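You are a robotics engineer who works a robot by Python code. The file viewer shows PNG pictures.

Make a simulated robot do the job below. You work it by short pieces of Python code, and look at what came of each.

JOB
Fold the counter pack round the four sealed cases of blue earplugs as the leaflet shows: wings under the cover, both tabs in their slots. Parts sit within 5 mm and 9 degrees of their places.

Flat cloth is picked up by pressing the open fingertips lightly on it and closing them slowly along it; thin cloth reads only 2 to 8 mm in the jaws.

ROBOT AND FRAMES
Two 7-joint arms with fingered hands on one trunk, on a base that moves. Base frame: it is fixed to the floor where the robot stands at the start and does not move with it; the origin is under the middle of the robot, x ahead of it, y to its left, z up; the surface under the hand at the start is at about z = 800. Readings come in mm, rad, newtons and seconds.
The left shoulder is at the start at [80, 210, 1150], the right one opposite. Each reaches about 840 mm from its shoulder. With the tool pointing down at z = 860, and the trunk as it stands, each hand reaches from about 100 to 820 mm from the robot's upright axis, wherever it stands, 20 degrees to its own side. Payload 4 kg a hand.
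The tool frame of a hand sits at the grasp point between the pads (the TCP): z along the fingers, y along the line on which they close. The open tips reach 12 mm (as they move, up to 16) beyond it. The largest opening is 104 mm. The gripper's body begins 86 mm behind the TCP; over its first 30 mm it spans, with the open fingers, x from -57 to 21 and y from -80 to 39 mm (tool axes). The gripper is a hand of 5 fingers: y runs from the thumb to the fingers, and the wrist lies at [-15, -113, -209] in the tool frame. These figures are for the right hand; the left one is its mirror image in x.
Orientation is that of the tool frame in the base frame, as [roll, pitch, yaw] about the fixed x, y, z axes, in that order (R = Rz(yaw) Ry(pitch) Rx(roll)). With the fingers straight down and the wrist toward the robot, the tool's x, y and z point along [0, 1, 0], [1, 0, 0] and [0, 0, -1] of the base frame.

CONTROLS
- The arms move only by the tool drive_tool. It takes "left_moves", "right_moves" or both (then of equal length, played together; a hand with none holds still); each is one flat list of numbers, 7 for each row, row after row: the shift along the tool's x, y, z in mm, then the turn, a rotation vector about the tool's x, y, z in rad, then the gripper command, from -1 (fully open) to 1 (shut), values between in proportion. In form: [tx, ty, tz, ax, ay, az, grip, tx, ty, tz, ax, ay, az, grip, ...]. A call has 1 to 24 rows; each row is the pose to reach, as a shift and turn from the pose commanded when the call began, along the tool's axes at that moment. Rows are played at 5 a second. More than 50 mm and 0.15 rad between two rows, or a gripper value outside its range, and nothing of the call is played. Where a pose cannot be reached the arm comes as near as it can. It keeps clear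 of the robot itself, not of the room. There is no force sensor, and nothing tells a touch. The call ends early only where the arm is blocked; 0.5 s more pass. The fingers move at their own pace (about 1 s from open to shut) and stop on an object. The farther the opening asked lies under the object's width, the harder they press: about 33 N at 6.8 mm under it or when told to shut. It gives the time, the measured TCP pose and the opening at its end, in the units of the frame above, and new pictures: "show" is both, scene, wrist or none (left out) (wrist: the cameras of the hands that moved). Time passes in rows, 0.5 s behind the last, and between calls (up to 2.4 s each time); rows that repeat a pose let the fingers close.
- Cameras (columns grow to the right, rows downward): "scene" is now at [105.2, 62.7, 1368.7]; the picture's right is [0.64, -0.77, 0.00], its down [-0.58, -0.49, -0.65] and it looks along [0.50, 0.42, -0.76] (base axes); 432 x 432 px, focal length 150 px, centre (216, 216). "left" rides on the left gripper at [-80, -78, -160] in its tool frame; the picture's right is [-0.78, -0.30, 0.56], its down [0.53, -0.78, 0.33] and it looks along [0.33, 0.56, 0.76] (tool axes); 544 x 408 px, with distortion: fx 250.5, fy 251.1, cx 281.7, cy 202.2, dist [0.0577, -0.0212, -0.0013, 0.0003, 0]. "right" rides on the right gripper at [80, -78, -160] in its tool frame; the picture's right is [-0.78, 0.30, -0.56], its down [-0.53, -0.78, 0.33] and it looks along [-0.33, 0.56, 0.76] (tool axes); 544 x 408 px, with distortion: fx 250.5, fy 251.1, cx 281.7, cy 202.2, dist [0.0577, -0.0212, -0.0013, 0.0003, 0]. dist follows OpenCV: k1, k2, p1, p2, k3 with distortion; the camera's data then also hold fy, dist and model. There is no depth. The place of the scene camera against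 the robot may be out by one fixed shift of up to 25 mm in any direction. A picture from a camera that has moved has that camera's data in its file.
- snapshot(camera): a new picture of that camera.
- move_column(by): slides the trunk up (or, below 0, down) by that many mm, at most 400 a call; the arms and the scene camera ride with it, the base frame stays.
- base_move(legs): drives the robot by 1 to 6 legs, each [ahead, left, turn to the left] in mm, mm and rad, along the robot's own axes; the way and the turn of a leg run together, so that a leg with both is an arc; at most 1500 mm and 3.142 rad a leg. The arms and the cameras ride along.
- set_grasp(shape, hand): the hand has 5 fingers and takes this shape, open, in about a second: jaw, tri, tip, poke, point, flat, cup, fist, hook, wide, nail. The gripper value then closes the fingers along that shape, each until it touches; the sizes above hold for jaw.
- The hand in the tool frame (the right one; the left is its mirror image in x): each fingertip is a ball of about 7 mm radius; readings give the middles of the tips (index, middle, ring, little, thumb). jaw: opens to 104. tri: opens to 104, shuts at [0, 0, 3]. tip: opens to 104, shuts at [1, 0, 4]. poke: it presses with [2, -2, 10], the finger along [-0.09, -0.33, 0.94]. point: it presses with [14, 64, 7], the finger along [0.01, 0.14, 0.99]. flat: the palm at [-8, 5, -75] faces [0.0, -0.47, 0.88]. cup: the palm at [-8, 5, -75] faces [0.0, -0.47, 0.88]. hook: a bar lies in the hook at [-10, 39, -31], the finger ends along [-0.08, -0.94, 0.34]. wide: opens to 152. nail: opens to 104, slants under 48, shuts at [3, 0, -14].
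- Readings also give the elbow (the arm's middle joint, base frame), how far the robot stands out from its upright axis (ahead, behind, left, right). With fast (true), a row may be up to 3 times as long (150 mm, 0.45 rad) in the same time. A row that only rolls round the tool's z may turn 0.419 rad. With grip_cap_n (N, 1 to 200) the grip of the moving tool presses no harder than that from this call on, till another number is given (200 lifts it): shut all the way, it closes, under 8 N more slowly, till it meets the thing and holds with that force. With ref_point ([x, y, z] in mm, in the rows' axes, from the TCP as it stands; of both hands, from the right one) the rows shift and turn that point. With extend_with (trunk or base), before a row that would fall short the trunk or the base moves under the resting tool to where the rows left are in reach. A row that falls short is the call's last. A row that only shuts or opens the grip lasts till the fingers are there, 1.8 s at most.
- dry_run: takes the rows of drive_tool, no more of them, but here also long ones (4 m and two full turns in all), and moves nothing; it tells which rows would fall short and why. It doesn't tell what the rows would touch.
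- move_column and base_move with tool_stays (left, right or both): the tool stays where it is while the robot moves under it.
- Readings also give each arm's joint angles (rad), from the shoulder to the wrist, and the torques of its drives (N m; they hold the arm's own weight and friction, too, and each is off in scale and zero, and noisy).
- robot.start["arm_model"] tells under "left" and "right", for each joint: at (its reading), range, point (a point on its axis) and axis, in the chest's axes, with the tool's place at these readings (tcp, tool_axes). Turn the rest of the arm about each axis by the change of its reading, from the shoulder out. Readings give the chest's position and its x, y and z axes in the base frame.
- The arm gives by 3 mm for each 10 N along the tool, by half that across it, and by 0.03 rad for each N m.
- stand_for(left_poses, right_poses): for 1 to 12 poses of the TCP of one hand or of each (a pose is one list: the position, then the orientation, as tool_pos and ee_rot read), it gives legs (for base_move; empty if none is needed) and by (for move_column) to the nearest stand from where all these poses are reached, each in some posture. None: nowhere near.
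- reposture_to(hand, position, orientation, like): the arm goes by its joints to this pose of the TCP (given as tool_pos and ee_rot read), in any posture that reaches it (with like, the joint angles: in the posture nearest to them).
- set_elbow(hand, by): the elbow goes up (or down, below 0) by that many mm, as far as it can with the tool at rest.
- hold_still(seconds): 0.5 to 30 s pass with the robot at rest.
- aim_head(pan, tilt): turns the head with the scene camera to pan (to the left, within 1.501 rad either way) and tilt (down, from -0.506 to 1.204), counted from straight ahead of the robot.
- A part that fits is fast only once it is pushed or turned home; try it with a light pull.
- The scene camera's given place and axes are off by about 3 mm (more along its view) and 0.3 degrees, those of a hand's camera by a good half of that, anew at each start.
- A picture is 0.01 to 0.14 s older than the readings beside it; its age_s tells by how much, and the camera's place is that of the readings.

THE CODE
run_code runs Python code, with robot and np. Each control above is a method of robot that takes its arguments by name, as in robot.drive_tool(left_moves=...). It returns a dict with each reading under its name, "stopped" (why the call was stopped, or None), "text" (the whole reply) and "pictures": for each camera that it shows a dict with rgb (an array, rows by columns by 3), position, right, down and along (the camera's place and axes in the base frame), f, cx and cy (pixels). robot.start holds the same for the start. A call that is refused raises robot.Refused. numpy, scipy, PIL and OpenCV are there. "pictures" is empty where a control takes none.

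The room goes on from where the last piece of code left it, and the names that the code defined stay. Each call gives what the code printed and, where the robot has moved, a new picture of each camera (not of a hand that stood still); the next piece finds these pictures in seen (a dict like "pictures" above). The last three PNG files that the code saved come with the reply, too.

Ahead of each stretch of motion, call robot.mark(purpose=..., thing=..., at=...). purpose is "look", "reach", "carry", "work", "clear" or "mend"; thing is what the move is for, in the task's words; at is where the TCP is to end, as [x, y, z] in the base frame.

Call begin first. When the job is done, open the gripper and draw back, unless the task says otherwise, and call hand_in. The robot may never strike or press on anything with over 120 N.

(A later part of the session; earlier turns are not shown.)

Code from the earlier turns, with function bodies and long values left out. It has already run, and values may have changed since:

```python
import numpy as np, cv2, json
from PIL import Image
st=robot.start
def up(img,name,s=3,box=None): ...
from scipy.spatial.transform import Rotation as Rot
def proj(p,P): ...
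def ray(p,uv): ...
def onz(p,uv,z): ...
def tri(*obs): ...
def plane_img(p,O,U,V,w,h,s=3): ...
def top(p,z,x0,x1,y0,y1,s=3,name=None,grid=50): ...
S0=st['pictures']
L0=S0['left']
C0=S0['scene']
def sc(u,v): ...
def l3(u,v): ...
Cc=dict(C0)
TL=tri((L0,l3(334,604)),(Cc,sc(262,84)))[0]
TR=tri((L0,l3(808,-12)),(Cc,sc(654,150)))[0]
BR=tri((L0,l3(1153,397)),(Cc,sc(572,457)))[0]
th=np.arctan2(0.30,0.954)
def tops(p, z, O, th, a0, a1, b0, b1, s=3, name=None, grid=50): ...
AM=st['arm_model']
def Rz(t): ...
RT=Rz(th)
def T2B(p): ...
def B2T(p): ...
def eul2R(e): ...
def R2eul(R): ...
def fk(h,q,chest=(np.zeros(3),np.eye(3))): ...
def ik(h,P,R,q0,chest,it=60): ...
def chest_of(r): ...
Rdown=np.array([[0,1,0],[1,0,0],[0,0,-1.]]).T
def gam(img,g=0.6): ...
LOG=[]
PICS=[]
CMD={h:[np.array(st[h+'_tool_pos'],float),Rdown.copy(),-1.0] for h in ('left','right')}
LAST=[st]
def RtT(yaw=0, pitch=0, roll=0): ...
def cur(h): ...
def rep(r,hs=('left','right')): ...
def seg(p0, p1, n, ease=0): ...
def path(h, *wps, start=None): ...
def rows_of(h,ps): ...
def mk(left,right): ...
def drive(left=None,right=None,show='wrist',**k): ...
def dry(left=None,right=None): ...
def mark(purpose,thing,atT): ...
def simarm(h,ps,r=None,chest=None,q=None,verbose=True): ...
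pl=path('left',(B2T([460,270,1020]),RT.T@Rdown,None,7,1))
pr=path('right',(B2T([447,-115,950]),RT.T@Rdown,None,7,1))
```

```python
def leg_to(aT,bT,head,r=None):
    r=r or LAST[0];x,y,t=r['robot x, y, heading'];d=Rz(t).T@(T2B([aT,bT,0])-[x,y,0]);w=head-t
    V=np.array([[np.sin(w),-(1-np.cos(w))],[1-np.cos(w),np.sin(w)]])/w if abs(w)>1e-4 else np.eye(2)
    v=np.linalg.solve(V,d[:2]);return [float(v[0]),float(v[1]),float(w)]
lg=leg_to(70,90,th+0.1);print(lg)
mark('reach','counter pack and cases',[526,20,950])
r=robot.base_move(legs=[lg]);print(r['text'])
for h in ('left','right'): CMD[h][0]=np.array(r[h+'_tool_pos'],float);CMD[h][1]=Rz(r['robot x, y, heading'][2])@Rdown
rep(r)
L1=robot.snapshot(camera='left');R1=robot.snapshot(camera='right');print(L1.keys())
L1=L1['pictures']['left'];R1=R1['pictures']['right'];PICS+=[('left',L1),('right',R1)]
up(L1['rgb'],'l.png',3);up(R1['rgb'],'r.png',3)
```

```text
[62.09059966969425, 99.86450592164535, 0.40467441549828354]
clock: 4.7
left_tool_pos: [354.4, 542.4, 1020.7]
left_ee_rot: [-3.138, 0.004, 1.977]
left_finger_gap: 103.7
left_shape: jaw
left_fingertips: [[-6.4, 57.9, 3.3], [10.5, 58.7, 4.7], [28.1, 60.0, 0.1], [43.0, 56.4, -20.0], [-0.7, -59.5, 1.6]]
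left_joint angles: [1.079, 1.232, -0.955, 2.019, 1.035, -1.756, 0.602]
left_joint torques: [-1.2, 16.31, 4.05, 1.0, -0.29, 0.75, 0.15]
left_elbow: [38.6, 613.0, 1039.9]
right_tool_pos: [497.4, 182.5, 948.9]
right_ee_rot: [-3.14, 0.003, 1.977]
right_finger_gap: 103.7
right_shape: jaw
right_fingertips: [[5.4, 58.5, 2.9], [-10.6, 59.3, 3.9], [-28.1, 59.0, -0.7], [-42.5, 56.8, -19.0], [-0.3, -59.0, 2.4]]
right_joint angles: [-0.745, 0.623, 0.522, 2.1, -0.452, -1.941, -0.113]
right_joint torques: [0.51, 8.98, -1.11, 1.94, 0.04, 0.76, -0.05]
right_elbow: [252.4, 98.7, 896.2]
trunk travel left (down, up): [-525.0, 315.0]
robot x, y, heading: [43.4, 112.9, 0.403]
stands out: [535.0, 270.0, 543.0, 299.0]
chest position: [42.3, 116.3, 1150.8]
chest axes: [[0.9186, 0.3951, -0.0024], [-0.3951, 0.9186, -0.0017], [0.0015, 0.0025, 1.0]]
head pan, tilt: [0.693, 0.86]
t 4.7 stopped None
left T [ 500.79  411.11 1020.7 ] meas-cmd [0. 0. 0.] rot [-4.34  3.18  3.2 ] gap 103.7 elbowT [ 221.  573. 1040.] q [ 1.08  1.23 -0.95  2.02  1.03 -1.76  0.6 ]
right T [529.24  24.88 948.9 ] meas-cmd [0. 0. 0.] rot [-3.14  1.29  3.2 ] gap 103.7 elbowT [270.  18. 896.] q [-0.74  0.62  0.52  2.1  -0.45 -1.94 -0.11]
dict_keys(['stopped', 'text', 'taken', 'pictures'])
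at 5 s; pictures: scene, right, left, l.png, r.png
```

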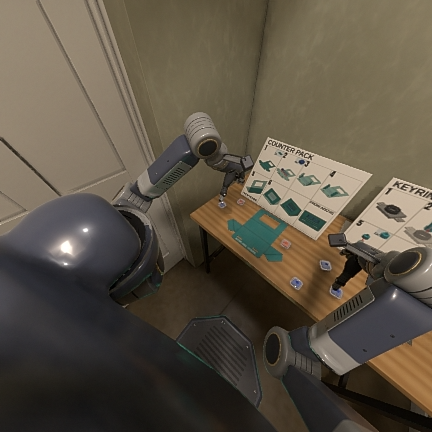

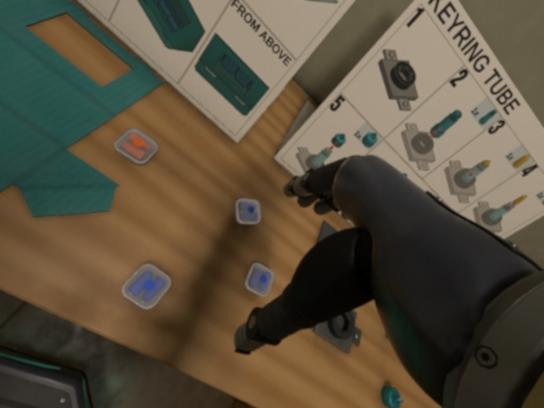

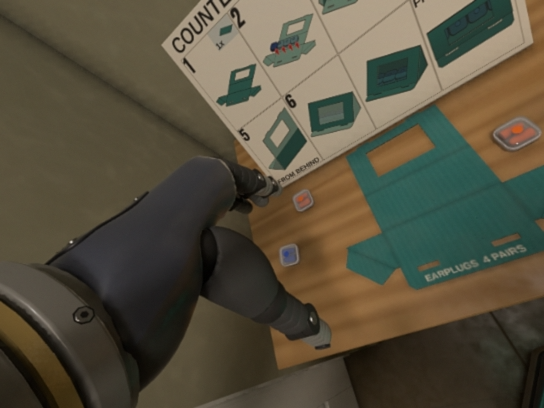

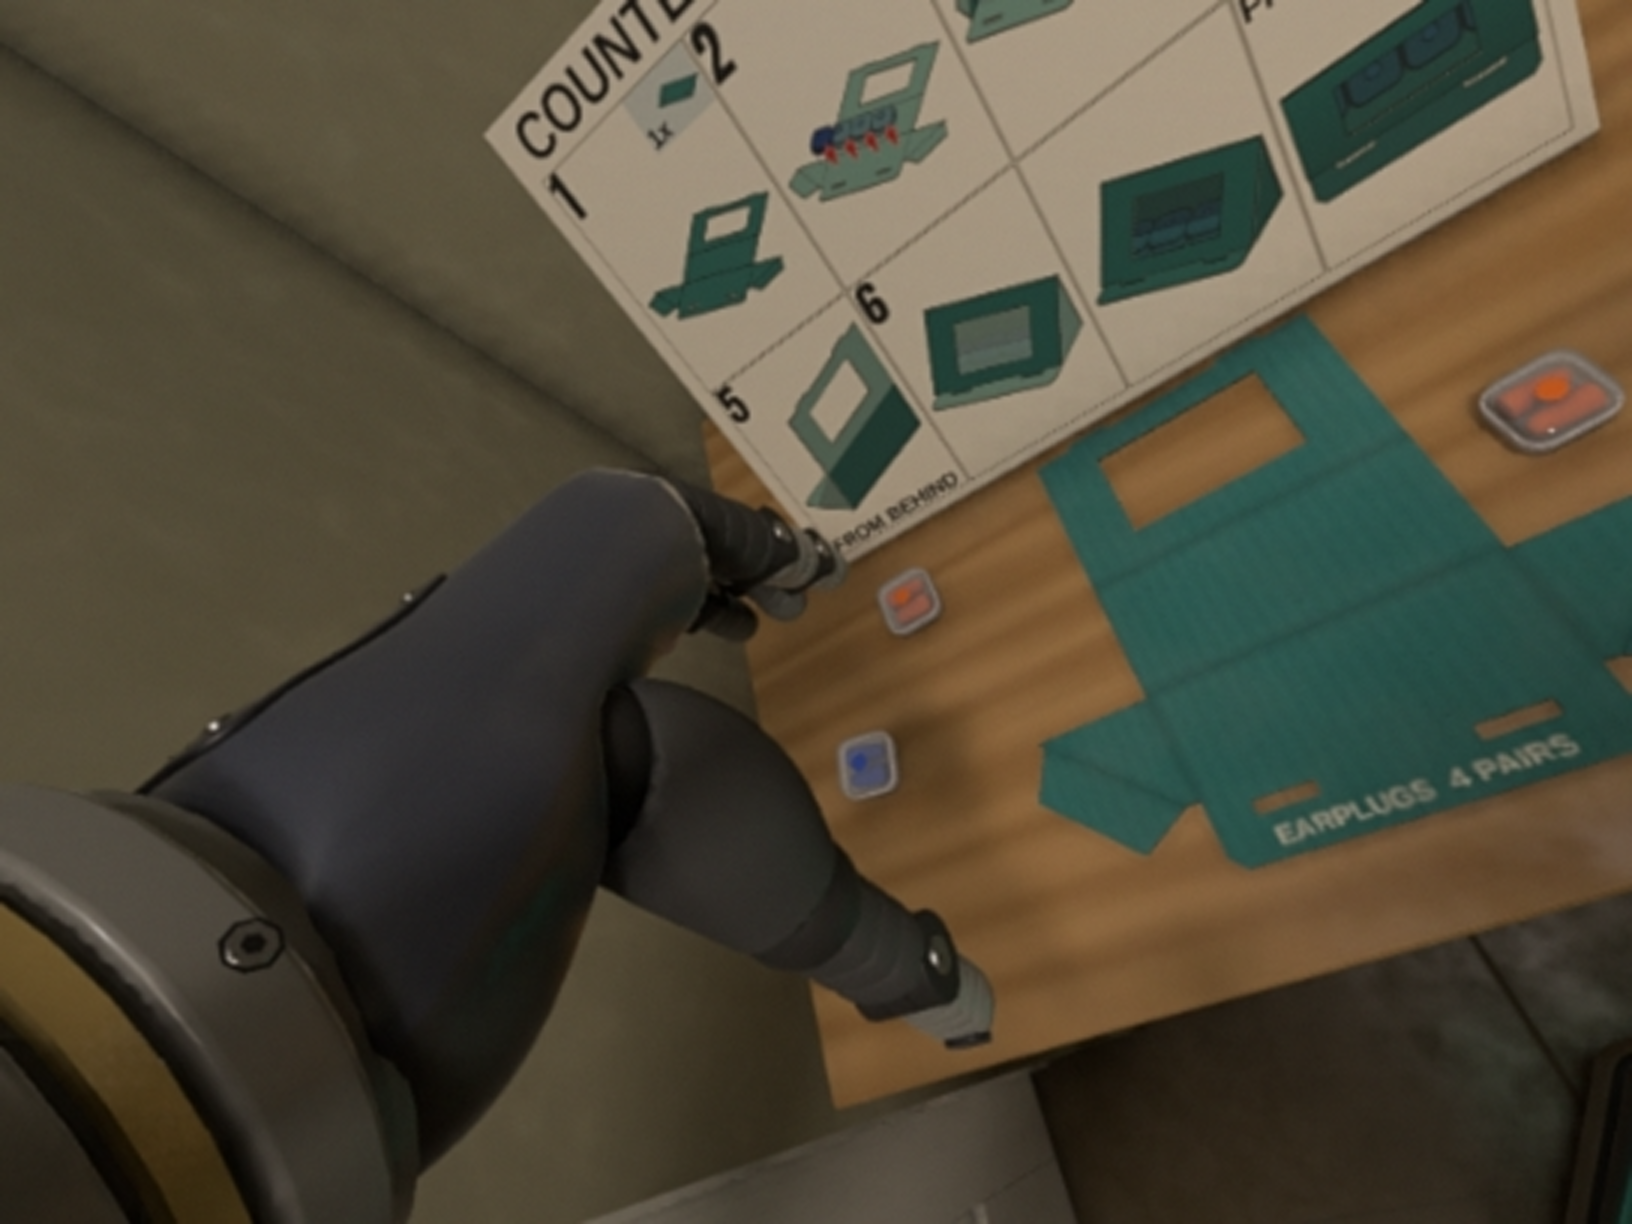

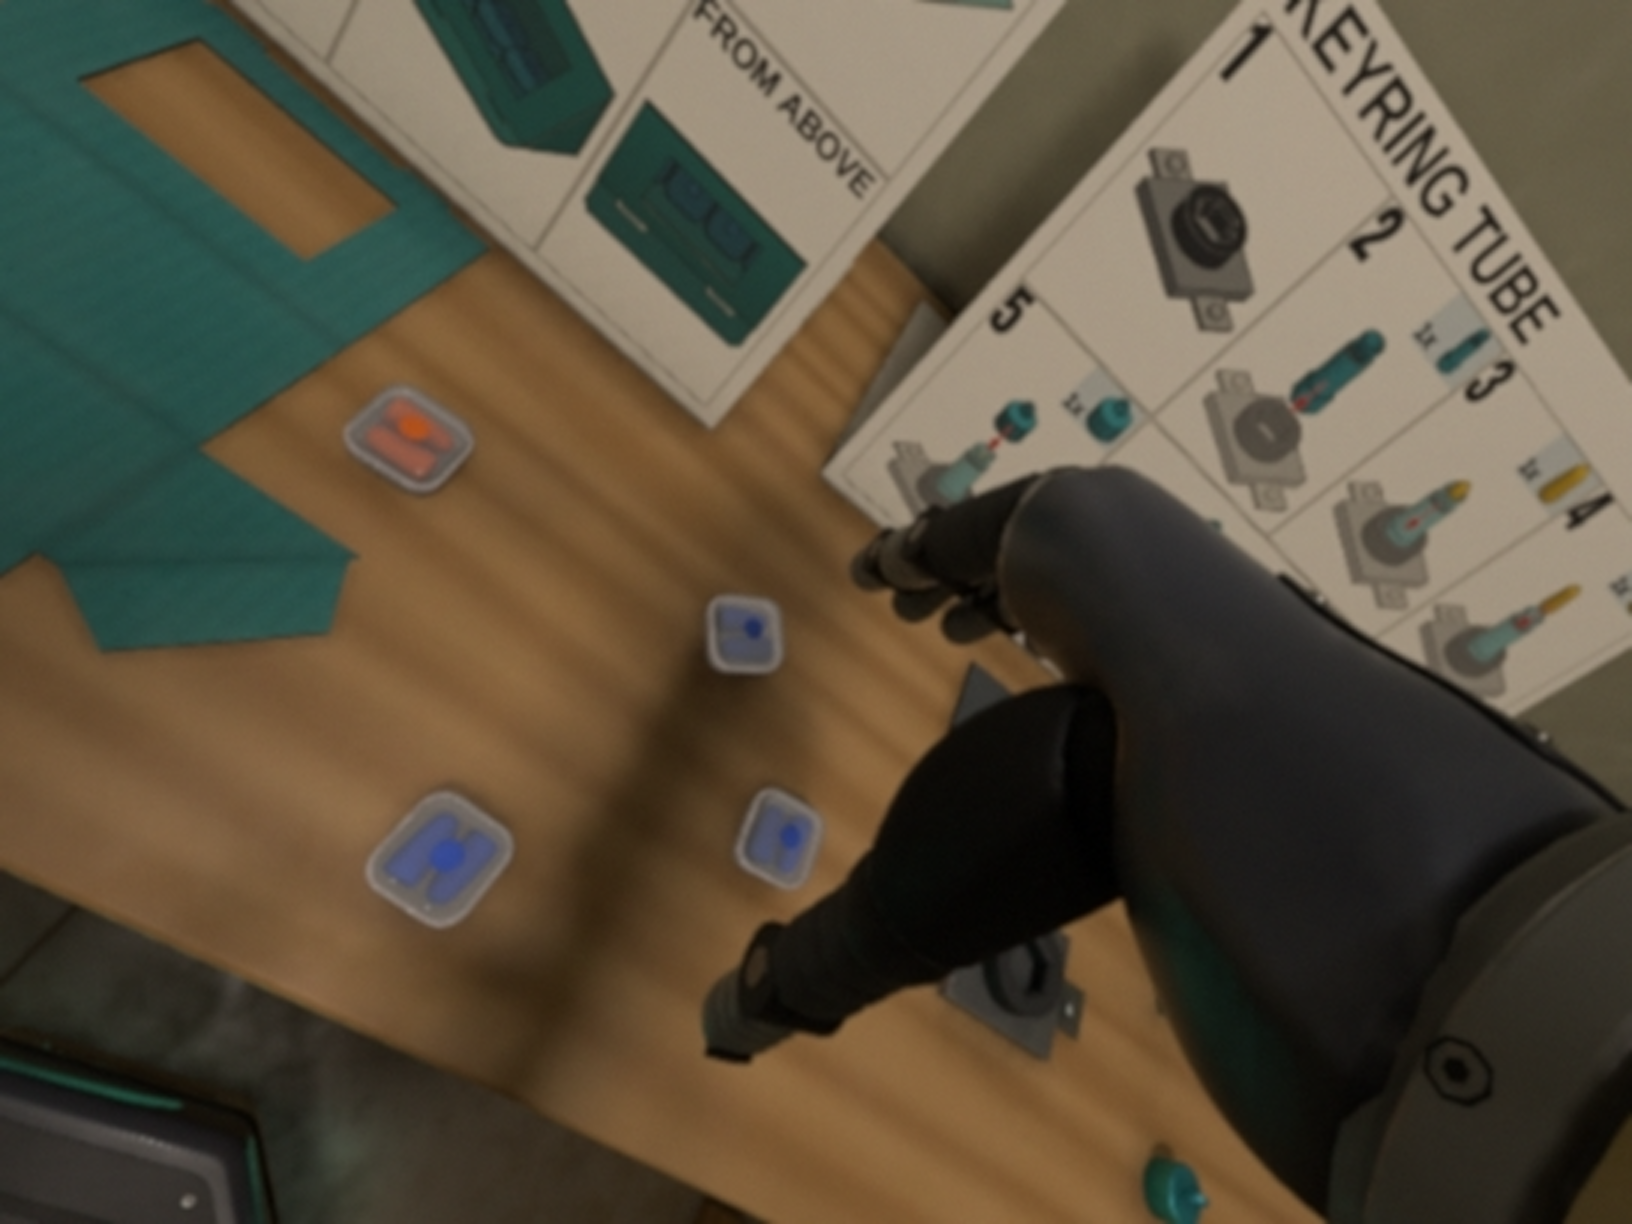

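```python
pts=[tri((L0,l3(334,604)),(L1,l3(484,134))),tri((L0,l3(1153,397)),(L1,l3(1599,129)),(R1,l3(711,429)),(S0['right'],l3(342,267)))]
print([(B2T(p[0]),p[1]) for p in pts])
TLp=pts[0][0];BRp=pts[1][0]
U=T2B([0.012,-1,0]);V=BRp-TLp;w=V@U;V=V-U*w;hh=np.linalg.norm(V);V/=hh;print(w,hh,B2T(V))
im=plane_img(L1,TLp-5*U-5*V,U,V,w+10,hh+10,4);Image.fromarray(gam(im,0.8)).save('s.png')
a=tops(L1,801,[0,0],th,420,730,140,600,3.5,'l.png',20)
a=tops(R1,801,[0,0],th,420,730,-100,360,3.5,'r.png',20)
```

```text
[(array([ 860.49,  508.12, 1066.38]), [array([0.02, 0.02]), array([0.04, 0.01])]), (array([707.89,  96.79, 809.33]), [array([-0.34, -0.56]), array([0.38, 0.45]), array([-0.28, -0.61]), array([0.21, 0.79])])]
409.49637594981243 301.48043146908714 [-0.52 -0.01 -0.85]
at 5 s; pictures: s.png, l.png, r.png
```

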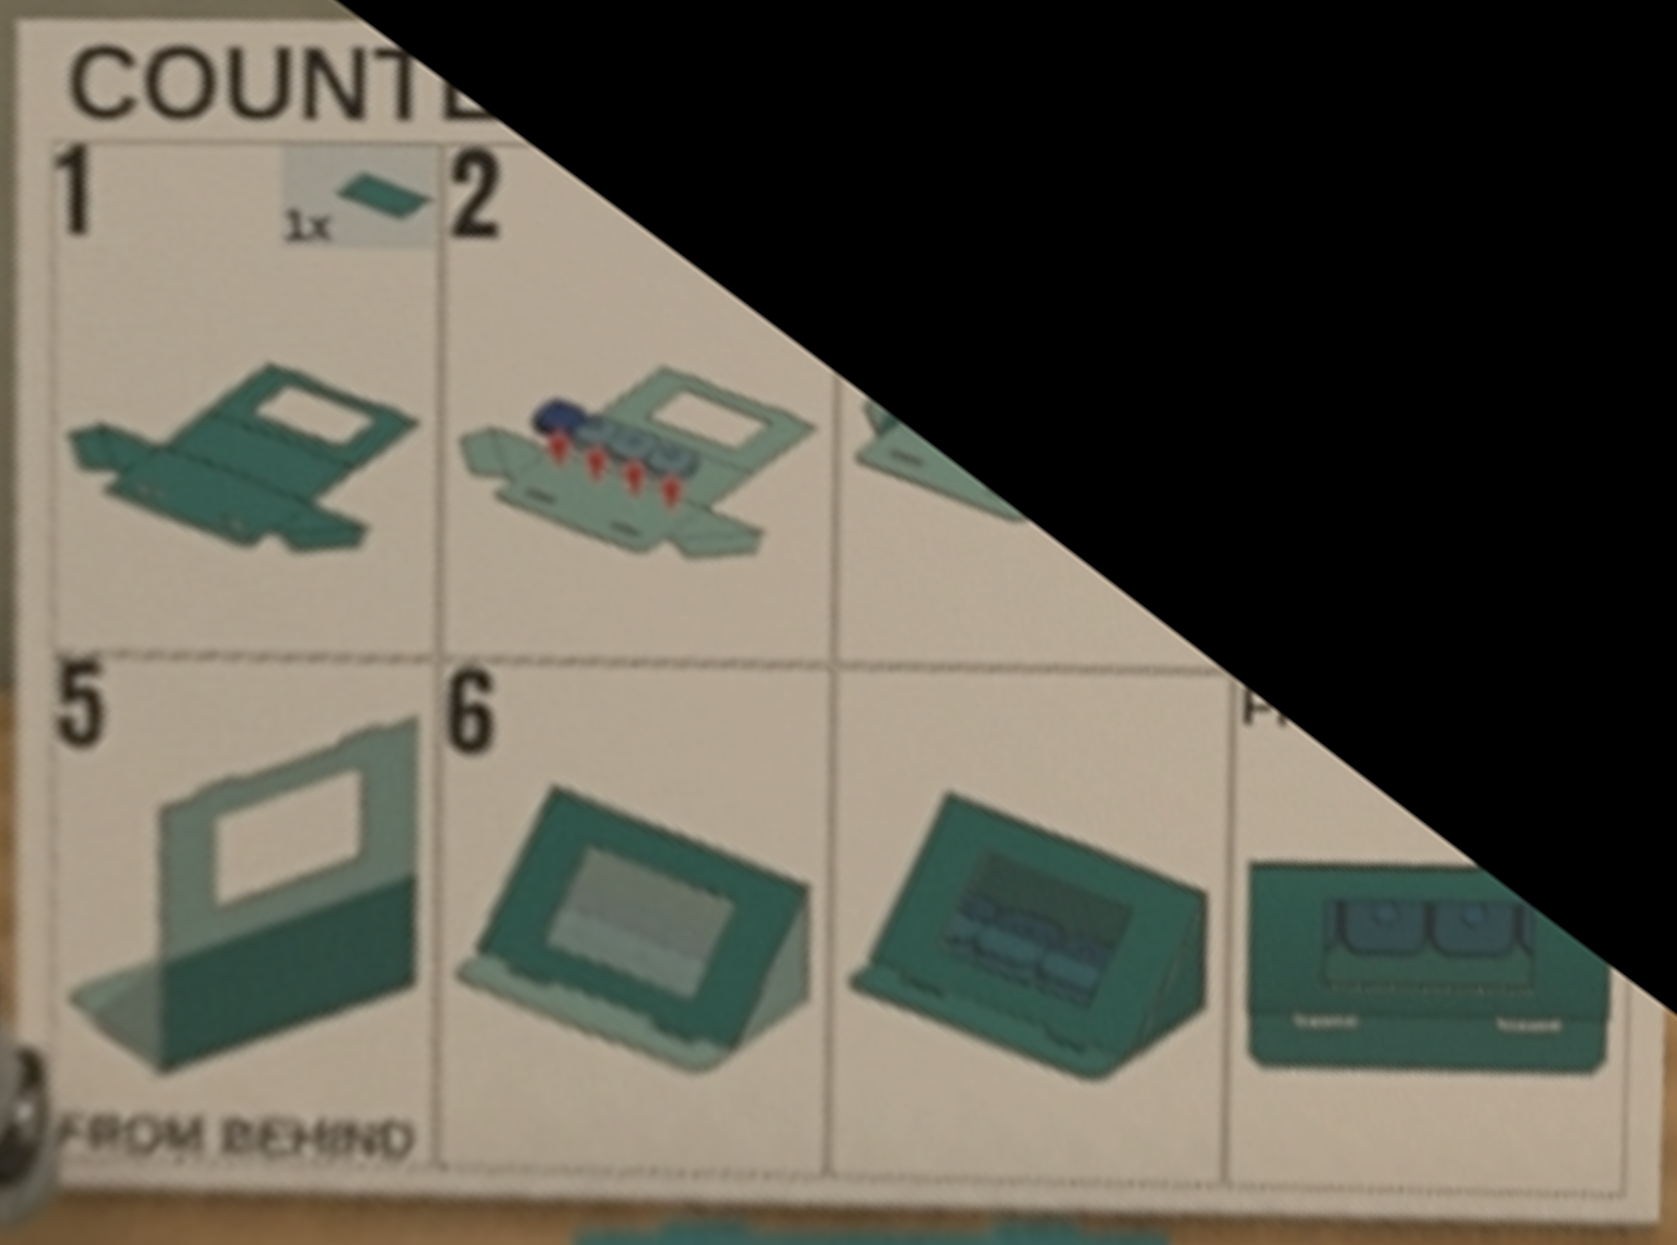

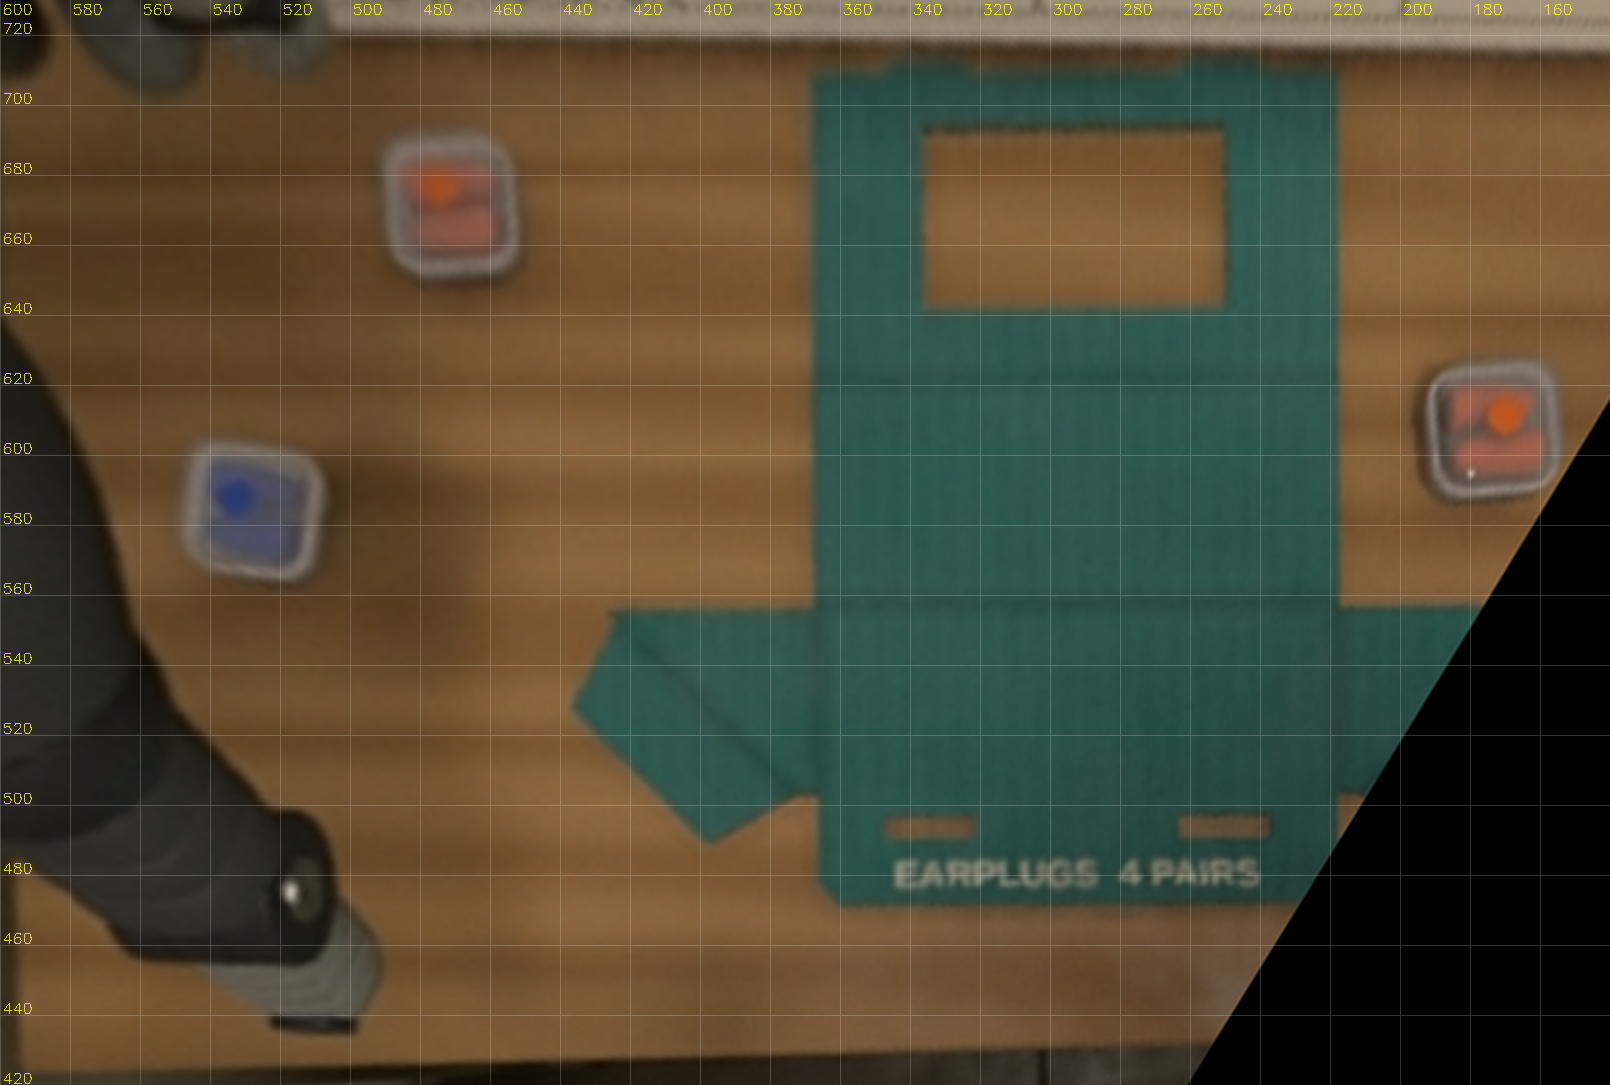

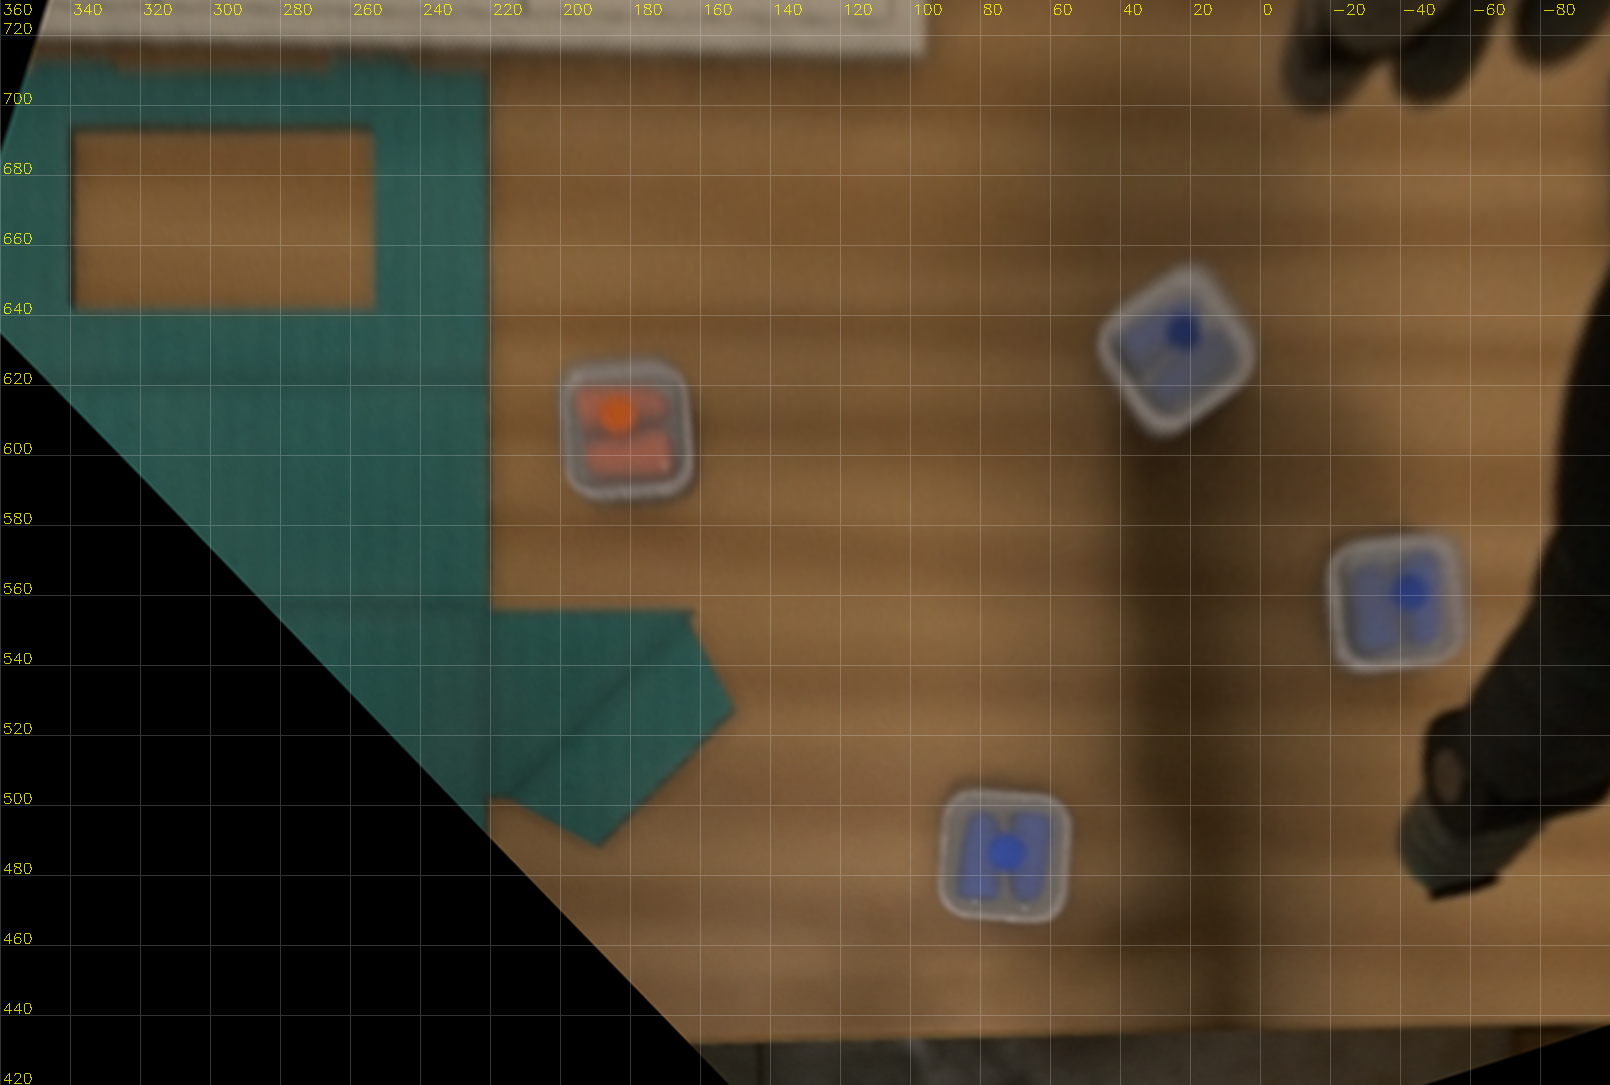

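```python
from scipy.optimize import least_squares
from scipy.ndimage import map_coordinates, gaussian_filter
for r_,pp in ((st,S0),(LOG[0],LOG[0]['pictures']),(LOG[1],{'left':L1,'right':R1})):
    for h in ('left','right'):
        R=eul2R(r_[h+'_ee_rot']);P=np.array(r_[h+'_tool_pos']);p=pp[h]
        print(h,R.T@(p['position']-P),(R.T@p['along'])*1000,(R.T@p['right'])*1000, 'fk-meas',fk(h,r_[h+'_joint angles'],chest_of(r_))[0]-P)
Lm=LOG[0]['pictures']['left'];Rm=LOG[0]['pictures']['right']
def corr(p,x):
    # x: shift(3, mm) and turn(3, mrad) in the camera's axes
    M=np.array([p['right'],p['down'],p['along']]).T
    u,_,vt=np.linalg.svd(M);M=u@vt
    q=dict(p);q['position']=p['position']+M@x[:3];M=M@Rot.from_rotvec(np.array(x[3:6])/1000).as_matrix()
    q['right'],q['down'],q['along']=M.T;return q
HV=np.array([(-85,0),(-85,68.5),(-79,74),(-54,74),(-54,81),(-67.5,104.5),(-28.5,143),(-4,131),(-0.7,132),(-0.7,74.3),(152,74.3),(152,53),
  (84.5,0),(84.5,43),(135.5,43),(135.5,0),(-66,29),(-66,55),(-59.5,55),(-59.5,29)],float)
HE=[(0,1),(2,3),(4,5),(5,6),(6,7),(8,9),(9,10),(10,11),(12,13),(13,14),(14,15),(16,17),(18,19)]
# outward normal sign (towards the wood) is found from the picture
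def packpt(pk,uv,z):
    uv=np.atleast_2d(uv);c,s=np.cos(pk[2]),np.sin(pk[2])
    return np.c_[pk[0]+c*uv[:,0]-s*uv[:,1],pk[1]+s*uv[:,0]+c*uv[:,1],np.broadcast_to(z,len(uv))]@RT.T
def tealness(p):
    im=p['rgb'].astype(float);return gaussian_filter(im[...,1]*1.15-im[...,0],0.4)
def edge_obs(p,pk,hv,z,rng=3.0):
    Tm=tealness(p);o=[];H,W=Tm.shape
    for sg in (1,-1):
        for e,(i,j) in enumerate(HE):
            A=hv[i]*[1,sg];B=hv[j]*[1,sg];Ln=np.linalg.norm(B-A)
            if Ln<9: continue
            for s in np.arange(4,Ln-3.9,4)/Ln:
                X=A+(B-A)*s;u=proj(p,packpt(pk,[X,X+(B-A)/Ln],z));t=u[1]-u[0];t/=np.linalg.norm(t);n=np.array([-t[1],t[0]])
                if not(6<u[0,0]<W-7 and 6<u[0,1]<H-7): continue
                k=np.arange(-rng,rng+.01,.25);v=np.mean([map_coordinates(Tm,[u[0,1]+k*n[1]+w*t[1],u[0,0]+k*n[0]+w*t[0]],order=1) for w in(-1,0,1)],0)
                hi,lo=max(v[0],v[-1]),min(v[0],v[-1])
                if hi<30 or lo>-8: continue
                sgn=1 if v[0]>v[-1] else -1
                d=(v-(hi+lo)/2)*sgn;ix=np.where((d[:-1]>0)&(d[1:]<=0))[0]
                if len(ix)!=1: continue
                kk=k[ix[0]]+.25*d[ix[0]]/(d[ix[0]]-d[ix[0]+1])
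                # does the wood side face the camera?
                wood=B2T(onz(p,u[0]+n*sgn*3,z)-onz(p,u[0],z))[:2];nn=np.array([-(B-A)[1],(B-A)[0]])/Ln
                nn*=np.sign(nn@wood);face=(B2T(p['position']-packpt(pk,X,z)[0])[:2]@nn)>0
                o.append((i,j,sg,s,*(u[0]+kk*n),*(n*sgn),face))
    return np.array(o,float)
def dot_px(p,XT,rad=5,col='blue'):
    u=proj(p,T2B(XT));H,W,_=p['rgb'].shape
    if not(8<u[0]<W-8 and 8<u[1]<H-8): return None
    im=p['rgb'].astype(float);s=im.sum(2)+1
    m=(im[...,2]-im[...,0])/s if col=='blue' else (im[...,0]-im[...,2])/s
    yy,xx=np.mgrid[:H,:W]
    for it in range(4):
        w=((xx-u[0])**2+(yy-u[1])**2)<(rad*1.5)**2;v=m[w];hi=np.percentile(v,97);lo=np.percentile(v,35)
        ww=np.clip(v-(hi+lo)/2,0,(hi-lo)*0.35);u=np.array([(ww*xx[w]).sum(),(ww*yy[w]).sum()])/ww.sum()
    return u
DOT0={'c1':(485,73,819),'c2':(625,26,819),'c3':(555,-35,819),'c4':(581,523,819),'o1':(602,178,819),'o2':(665,467,819)}
views=[('left',L0,'c2 c4 o1'),('left',Lm,'c1 c2 c3 o1'),('left',L1,'c4 o1 o2'),('right',S0['right'],'c1 c2 c3'),('right',Rm,'c3'),('right',R1,'c1 c2 c3 o1')]
DOBS=[];tiles=[]
for vi,(h,p,ks) in enumerate(views):
    for k in ks.split():
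        dist=np.linalg.norm(T2B(DOT0[k])-p['position'])
        u=dot_px(p,DOT0[k],5*250/dist,'blue' if k[0]=='c' else 'or');DOBS.append((vi,k,u))
        t=cv2.warpAffine(p['rgb'],np.array([[6,0,120-6*u[0]],[0,6,120-6*u[1]]]),(240,240),flags=cv2.INTER_CUBIC);cv2.drawMarker(t,(120,120),(255,255,0),0,12);tiles.append(t)
Image.fromarray(np.vstack([np.hstack(tiles[i:i+6]) for i in (0,6,12)])).save('s.png')
```

```text
left [ -80.37  -79.52 -161.31] [332.6  555.38 762.23] [-775.99 -297.89  555.85] fk-meas [-1.45 -1.51  1.85]
right [  79.87  -77.42 -158.86] [-333.94  555.87  761.23] [-777.27  294.43 -556.01] fk-meas [-1.52 -2.34  0.07]
left [ -80.77  -77.98 -160.84] [332.8  557.04 760.97] [-776.99 -295.24  555.84] fk-meas [-2.44 -0.07  2.12]
right [  78.37  -77.12 -161.26] [-334.14  555.47  761.43] [-776.57  295.63 -556.42] fk-meas [-2.18 -1.82  1.24]
left [ -81.44  -77.46 -160.7 ] [333.58 555.41 761.78] [-776.67 -296.12  555.98] fk-meas [-0.17 -1.86  2.06]
right [  78.94  -76.58 -160.02] [-332.94  554.59  762.62] [-776.09  298.27 -555.75] fk-meas [-0.66 -1.4   1.72]
at 5 s; pictures: s.png
```

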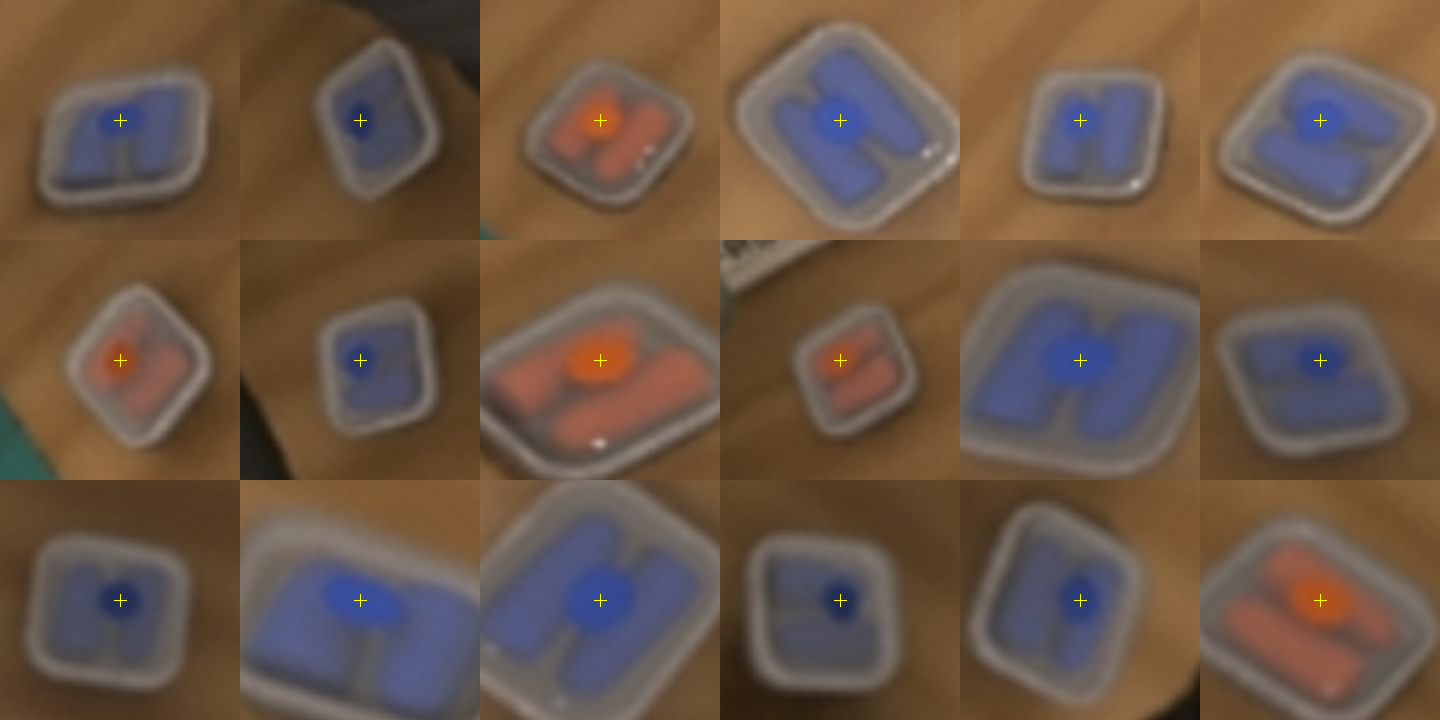

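```python
keys=list(DOT0)
def unpack(x):
    d={};i=0
    for n,k in (('left',6),('right',6),('pk',3),('z',1),('t',1),('hc',1),('hv',HV.size),('dots',2*len(keys)),('pv',6*len(views))):
        d[n]=x[i:i+k];i+=k
    d['hv']=HV+d['hv'].reshape(-1,2);d['dots']=d['dots'].reshape(-1,2);d['pv']=d['pv'].reshape(-1,6);return d
x=np.r_[np.zeros(12),555,293,0,802,1.2,16,np.zeros(HV.size),np.array([DOT0[k][:2] for k in keys]).ravel(),np.zeros(6*len(views))]
def cam(d,vi): return corr(views[vi][1],d[views[vi][0]]+d['pv'][vi])
def res(x):
    d=unpack(x);o=[]
    for vi,E in enumerate(EO):
        if len(E)==0: continue
        i,j=E[:,0].astype(int),E[:,1].astype(int);X=d['hv'][i]+(d['hv'][j]-d['hv'][i])*E[:,3:4];X[:,1]*=E[:,2]
        u=proj(cam(d,vi),packpt(d['pk'],X,d['z'][0]+d['t'][0]*(1-E[:,8])))
        o.append(((u-E[:,4:6])*E[:,6:8]).sum(1)/0.4)
    for vi,k,u in DOBS:
        o.append((proj(cam(d,vi),T2B([*d['dots'][keys.index(k)],d['z'][0]+d['hc'][0]]))-u)/0.3)
    pr=np.array([1.5,1.5,2,3,3,3.])
    o+=[d['left']/pr,d['right']/pr,(d['hv']-HV).ravel()/2,(d['pv']/[.4,.4,.4,.7,.7,.7]).ravel(),(d['t']-1.2)/0.7]
    return np.concatenate(o)
for it in range(3):
    d=unpack(x);EO=[edge_obs(cam(d,vi),d['pk'],d['hv'],d['z'][0]+.6) for vi in range(len(views))]
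    s=least_squares(res,x,loss='soft_l1');x=s.x
d=unpack(x);cov=np.linalg.inv(s.jac.T@s.jac);sd=unpack(np.sqrt(np.diag(cov)))
print([len(e) for e in EO],np.sqrt(np.mean(s.fun**2)))
for k in ('left','right','pk','z','t','hc'): print(k,d[k],sd[k])
print(d['pk'][2]*57.3);print(d['hv']);print(dict(zip(keys,d['dots'])));print(d['pv'])
CAL={h:d[h].copy() for h in ('left','right')};PK=d['pk'].copy();HVf=d['hv'].copy();ZT=d['z'][0];DOTS=dict(zip(keys,d['dots']))
def cc(h,p): return corr(p,CAL[h])
tl=[]
for k,vi in (('c1',5),('c2',5),('c3',5),('c4',2),('c1',1),('c2',1),('c3',1),('c4',0)):
    im=tops(cam(d,vi),ZT+d['hc'][0]-3,T2B([*DOTS[k],0]),th,-30,30,-30,30,6,grid=10);tl.append(gam(im,.7))
Image.fromarray(np.vstack([np.hstack(tl[:4]),np.hstack(tl[4:])])).save('s.png')
```

```text
[264, 154, 237, 0, 0, 132] 0.20527457180812328
left [-1.37  0.13 -0.14 -0.62 -2.47  0.67] [1.38 1.06 1.47 1.79 1.72 1.63]
right [-0.28 -0.66  2.02  1.54  1.22 -1.59] [1.11 1.16 1.68 1.82 2.26 1.67]
pk [556.62 294.49   0.01] [1.4  1.23 0.  ]
z [802.7] [1.88]
t [0.56] [0.34]
hc [16.18] [0.52]
0.30183081001182904
[[-85.11   0.  ]
 [-84.95  68.5 ]
 [-79.    73.9 ]
 [-54.    73.73]
 [-53.93  81.04]
 [-67.54 105.6 ]
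 [-28.63 144.29]
 [ -3.87 131.26]
 [ -0.83 132.  ]
 [ -0.91  74.85]
 [151.54  74.82]
 [151.76  53.  ]
 [ 84.59  -0.  ]
 [ 84.51  43.22]
 [136.62  43.17]
 [136.66  -0.  ]
 [-66.4   29.  ]
 [-66.38  55.  ]
 [-59.63  55.  ]
 [-59.6   29.  ]]
{'c1': array([486.02,  74.05]), 'c2': array([625.93,  27.07]), 'c3': array([556.11, -34.01]), 'c4': array([581.06, 525.53]), 'o1': array([603.47, 178.72]), 'o2': array([665.84, 469.95])}
[[-0.18 -0.7   0.7   0.33 -0.51 -0.74]
 [-0.02  0.28 -0.15 -0.36  0.07  0.42]
 [ 0.11  0.13 -0.25 -0.01  0.26  0.2 ]
 [ 0.16  0.18  0.14 -0.14  0.22 -0.15]
 [-0.01  0.05  0.02 -0.04  0.01 -0.04]
 [-0.18 -0.32 -0.09  0.27 -0.17  0.11]]
at 5 s; pictures: s.png
```

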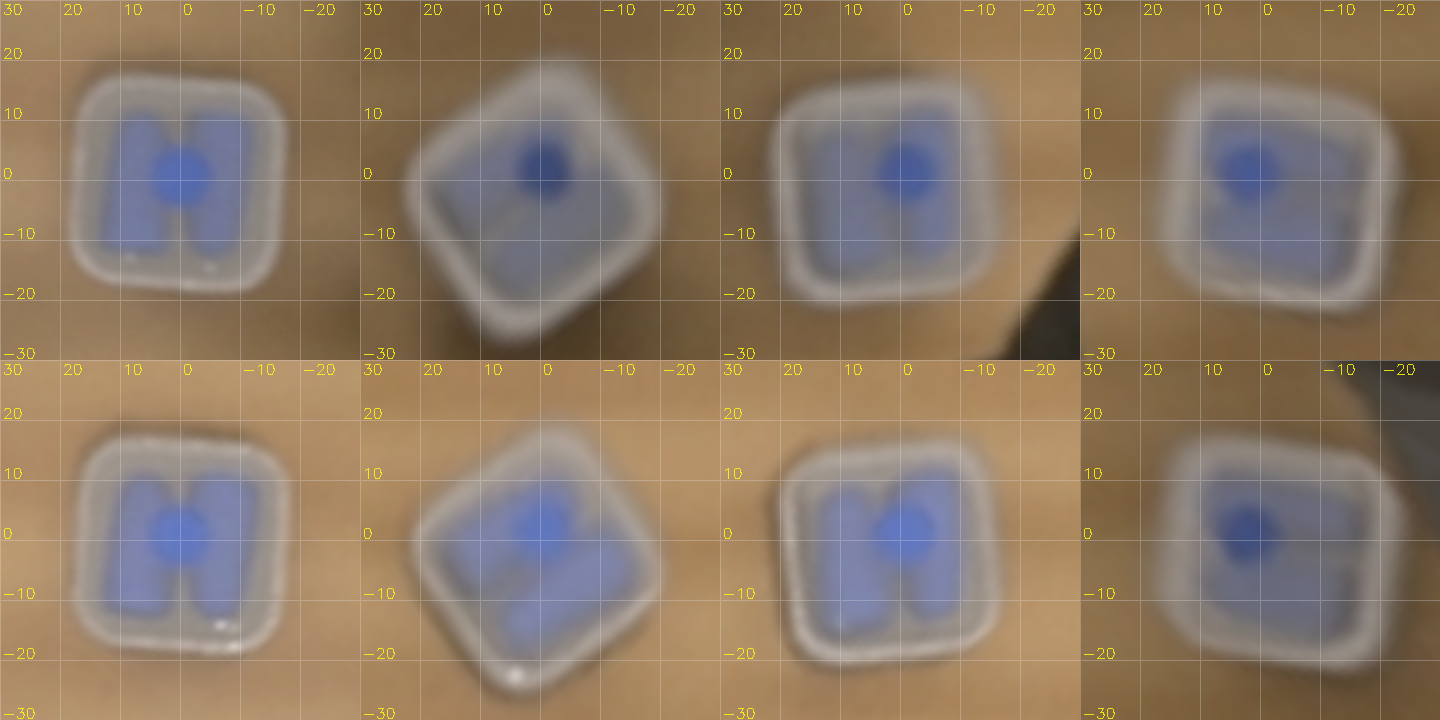

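```python
def stretch(im):
    im=im.astype(float);lo,hi=np.percentile(im,1),np.percentile(im,75)*1.25
    return np.clip((im-lo)/(hi-lo)*255,0,255).astype(np.uint8)
O=TLp-5*U-5*V
ims=[stretch(plane_img(p,O+308*U+210*V,U,V,100,62,8)) for p in (L1,L0,R1,S0['right'])]
Image.fromarray(np.vstack([np.hstack(ims[:2]),np.hstack(ims[2:])])).save('s.png')
Image.fromarray(np.hstack([gam(plane_img(L1,O+110*U+85*V,U,V,100,62,8),.8),gam(plane_img(L0,O+150*U+25*V,U,V,100,62,8),.8)])).save('l.png')
```

```text
at 5 s; pictures: s.png, l.png
```

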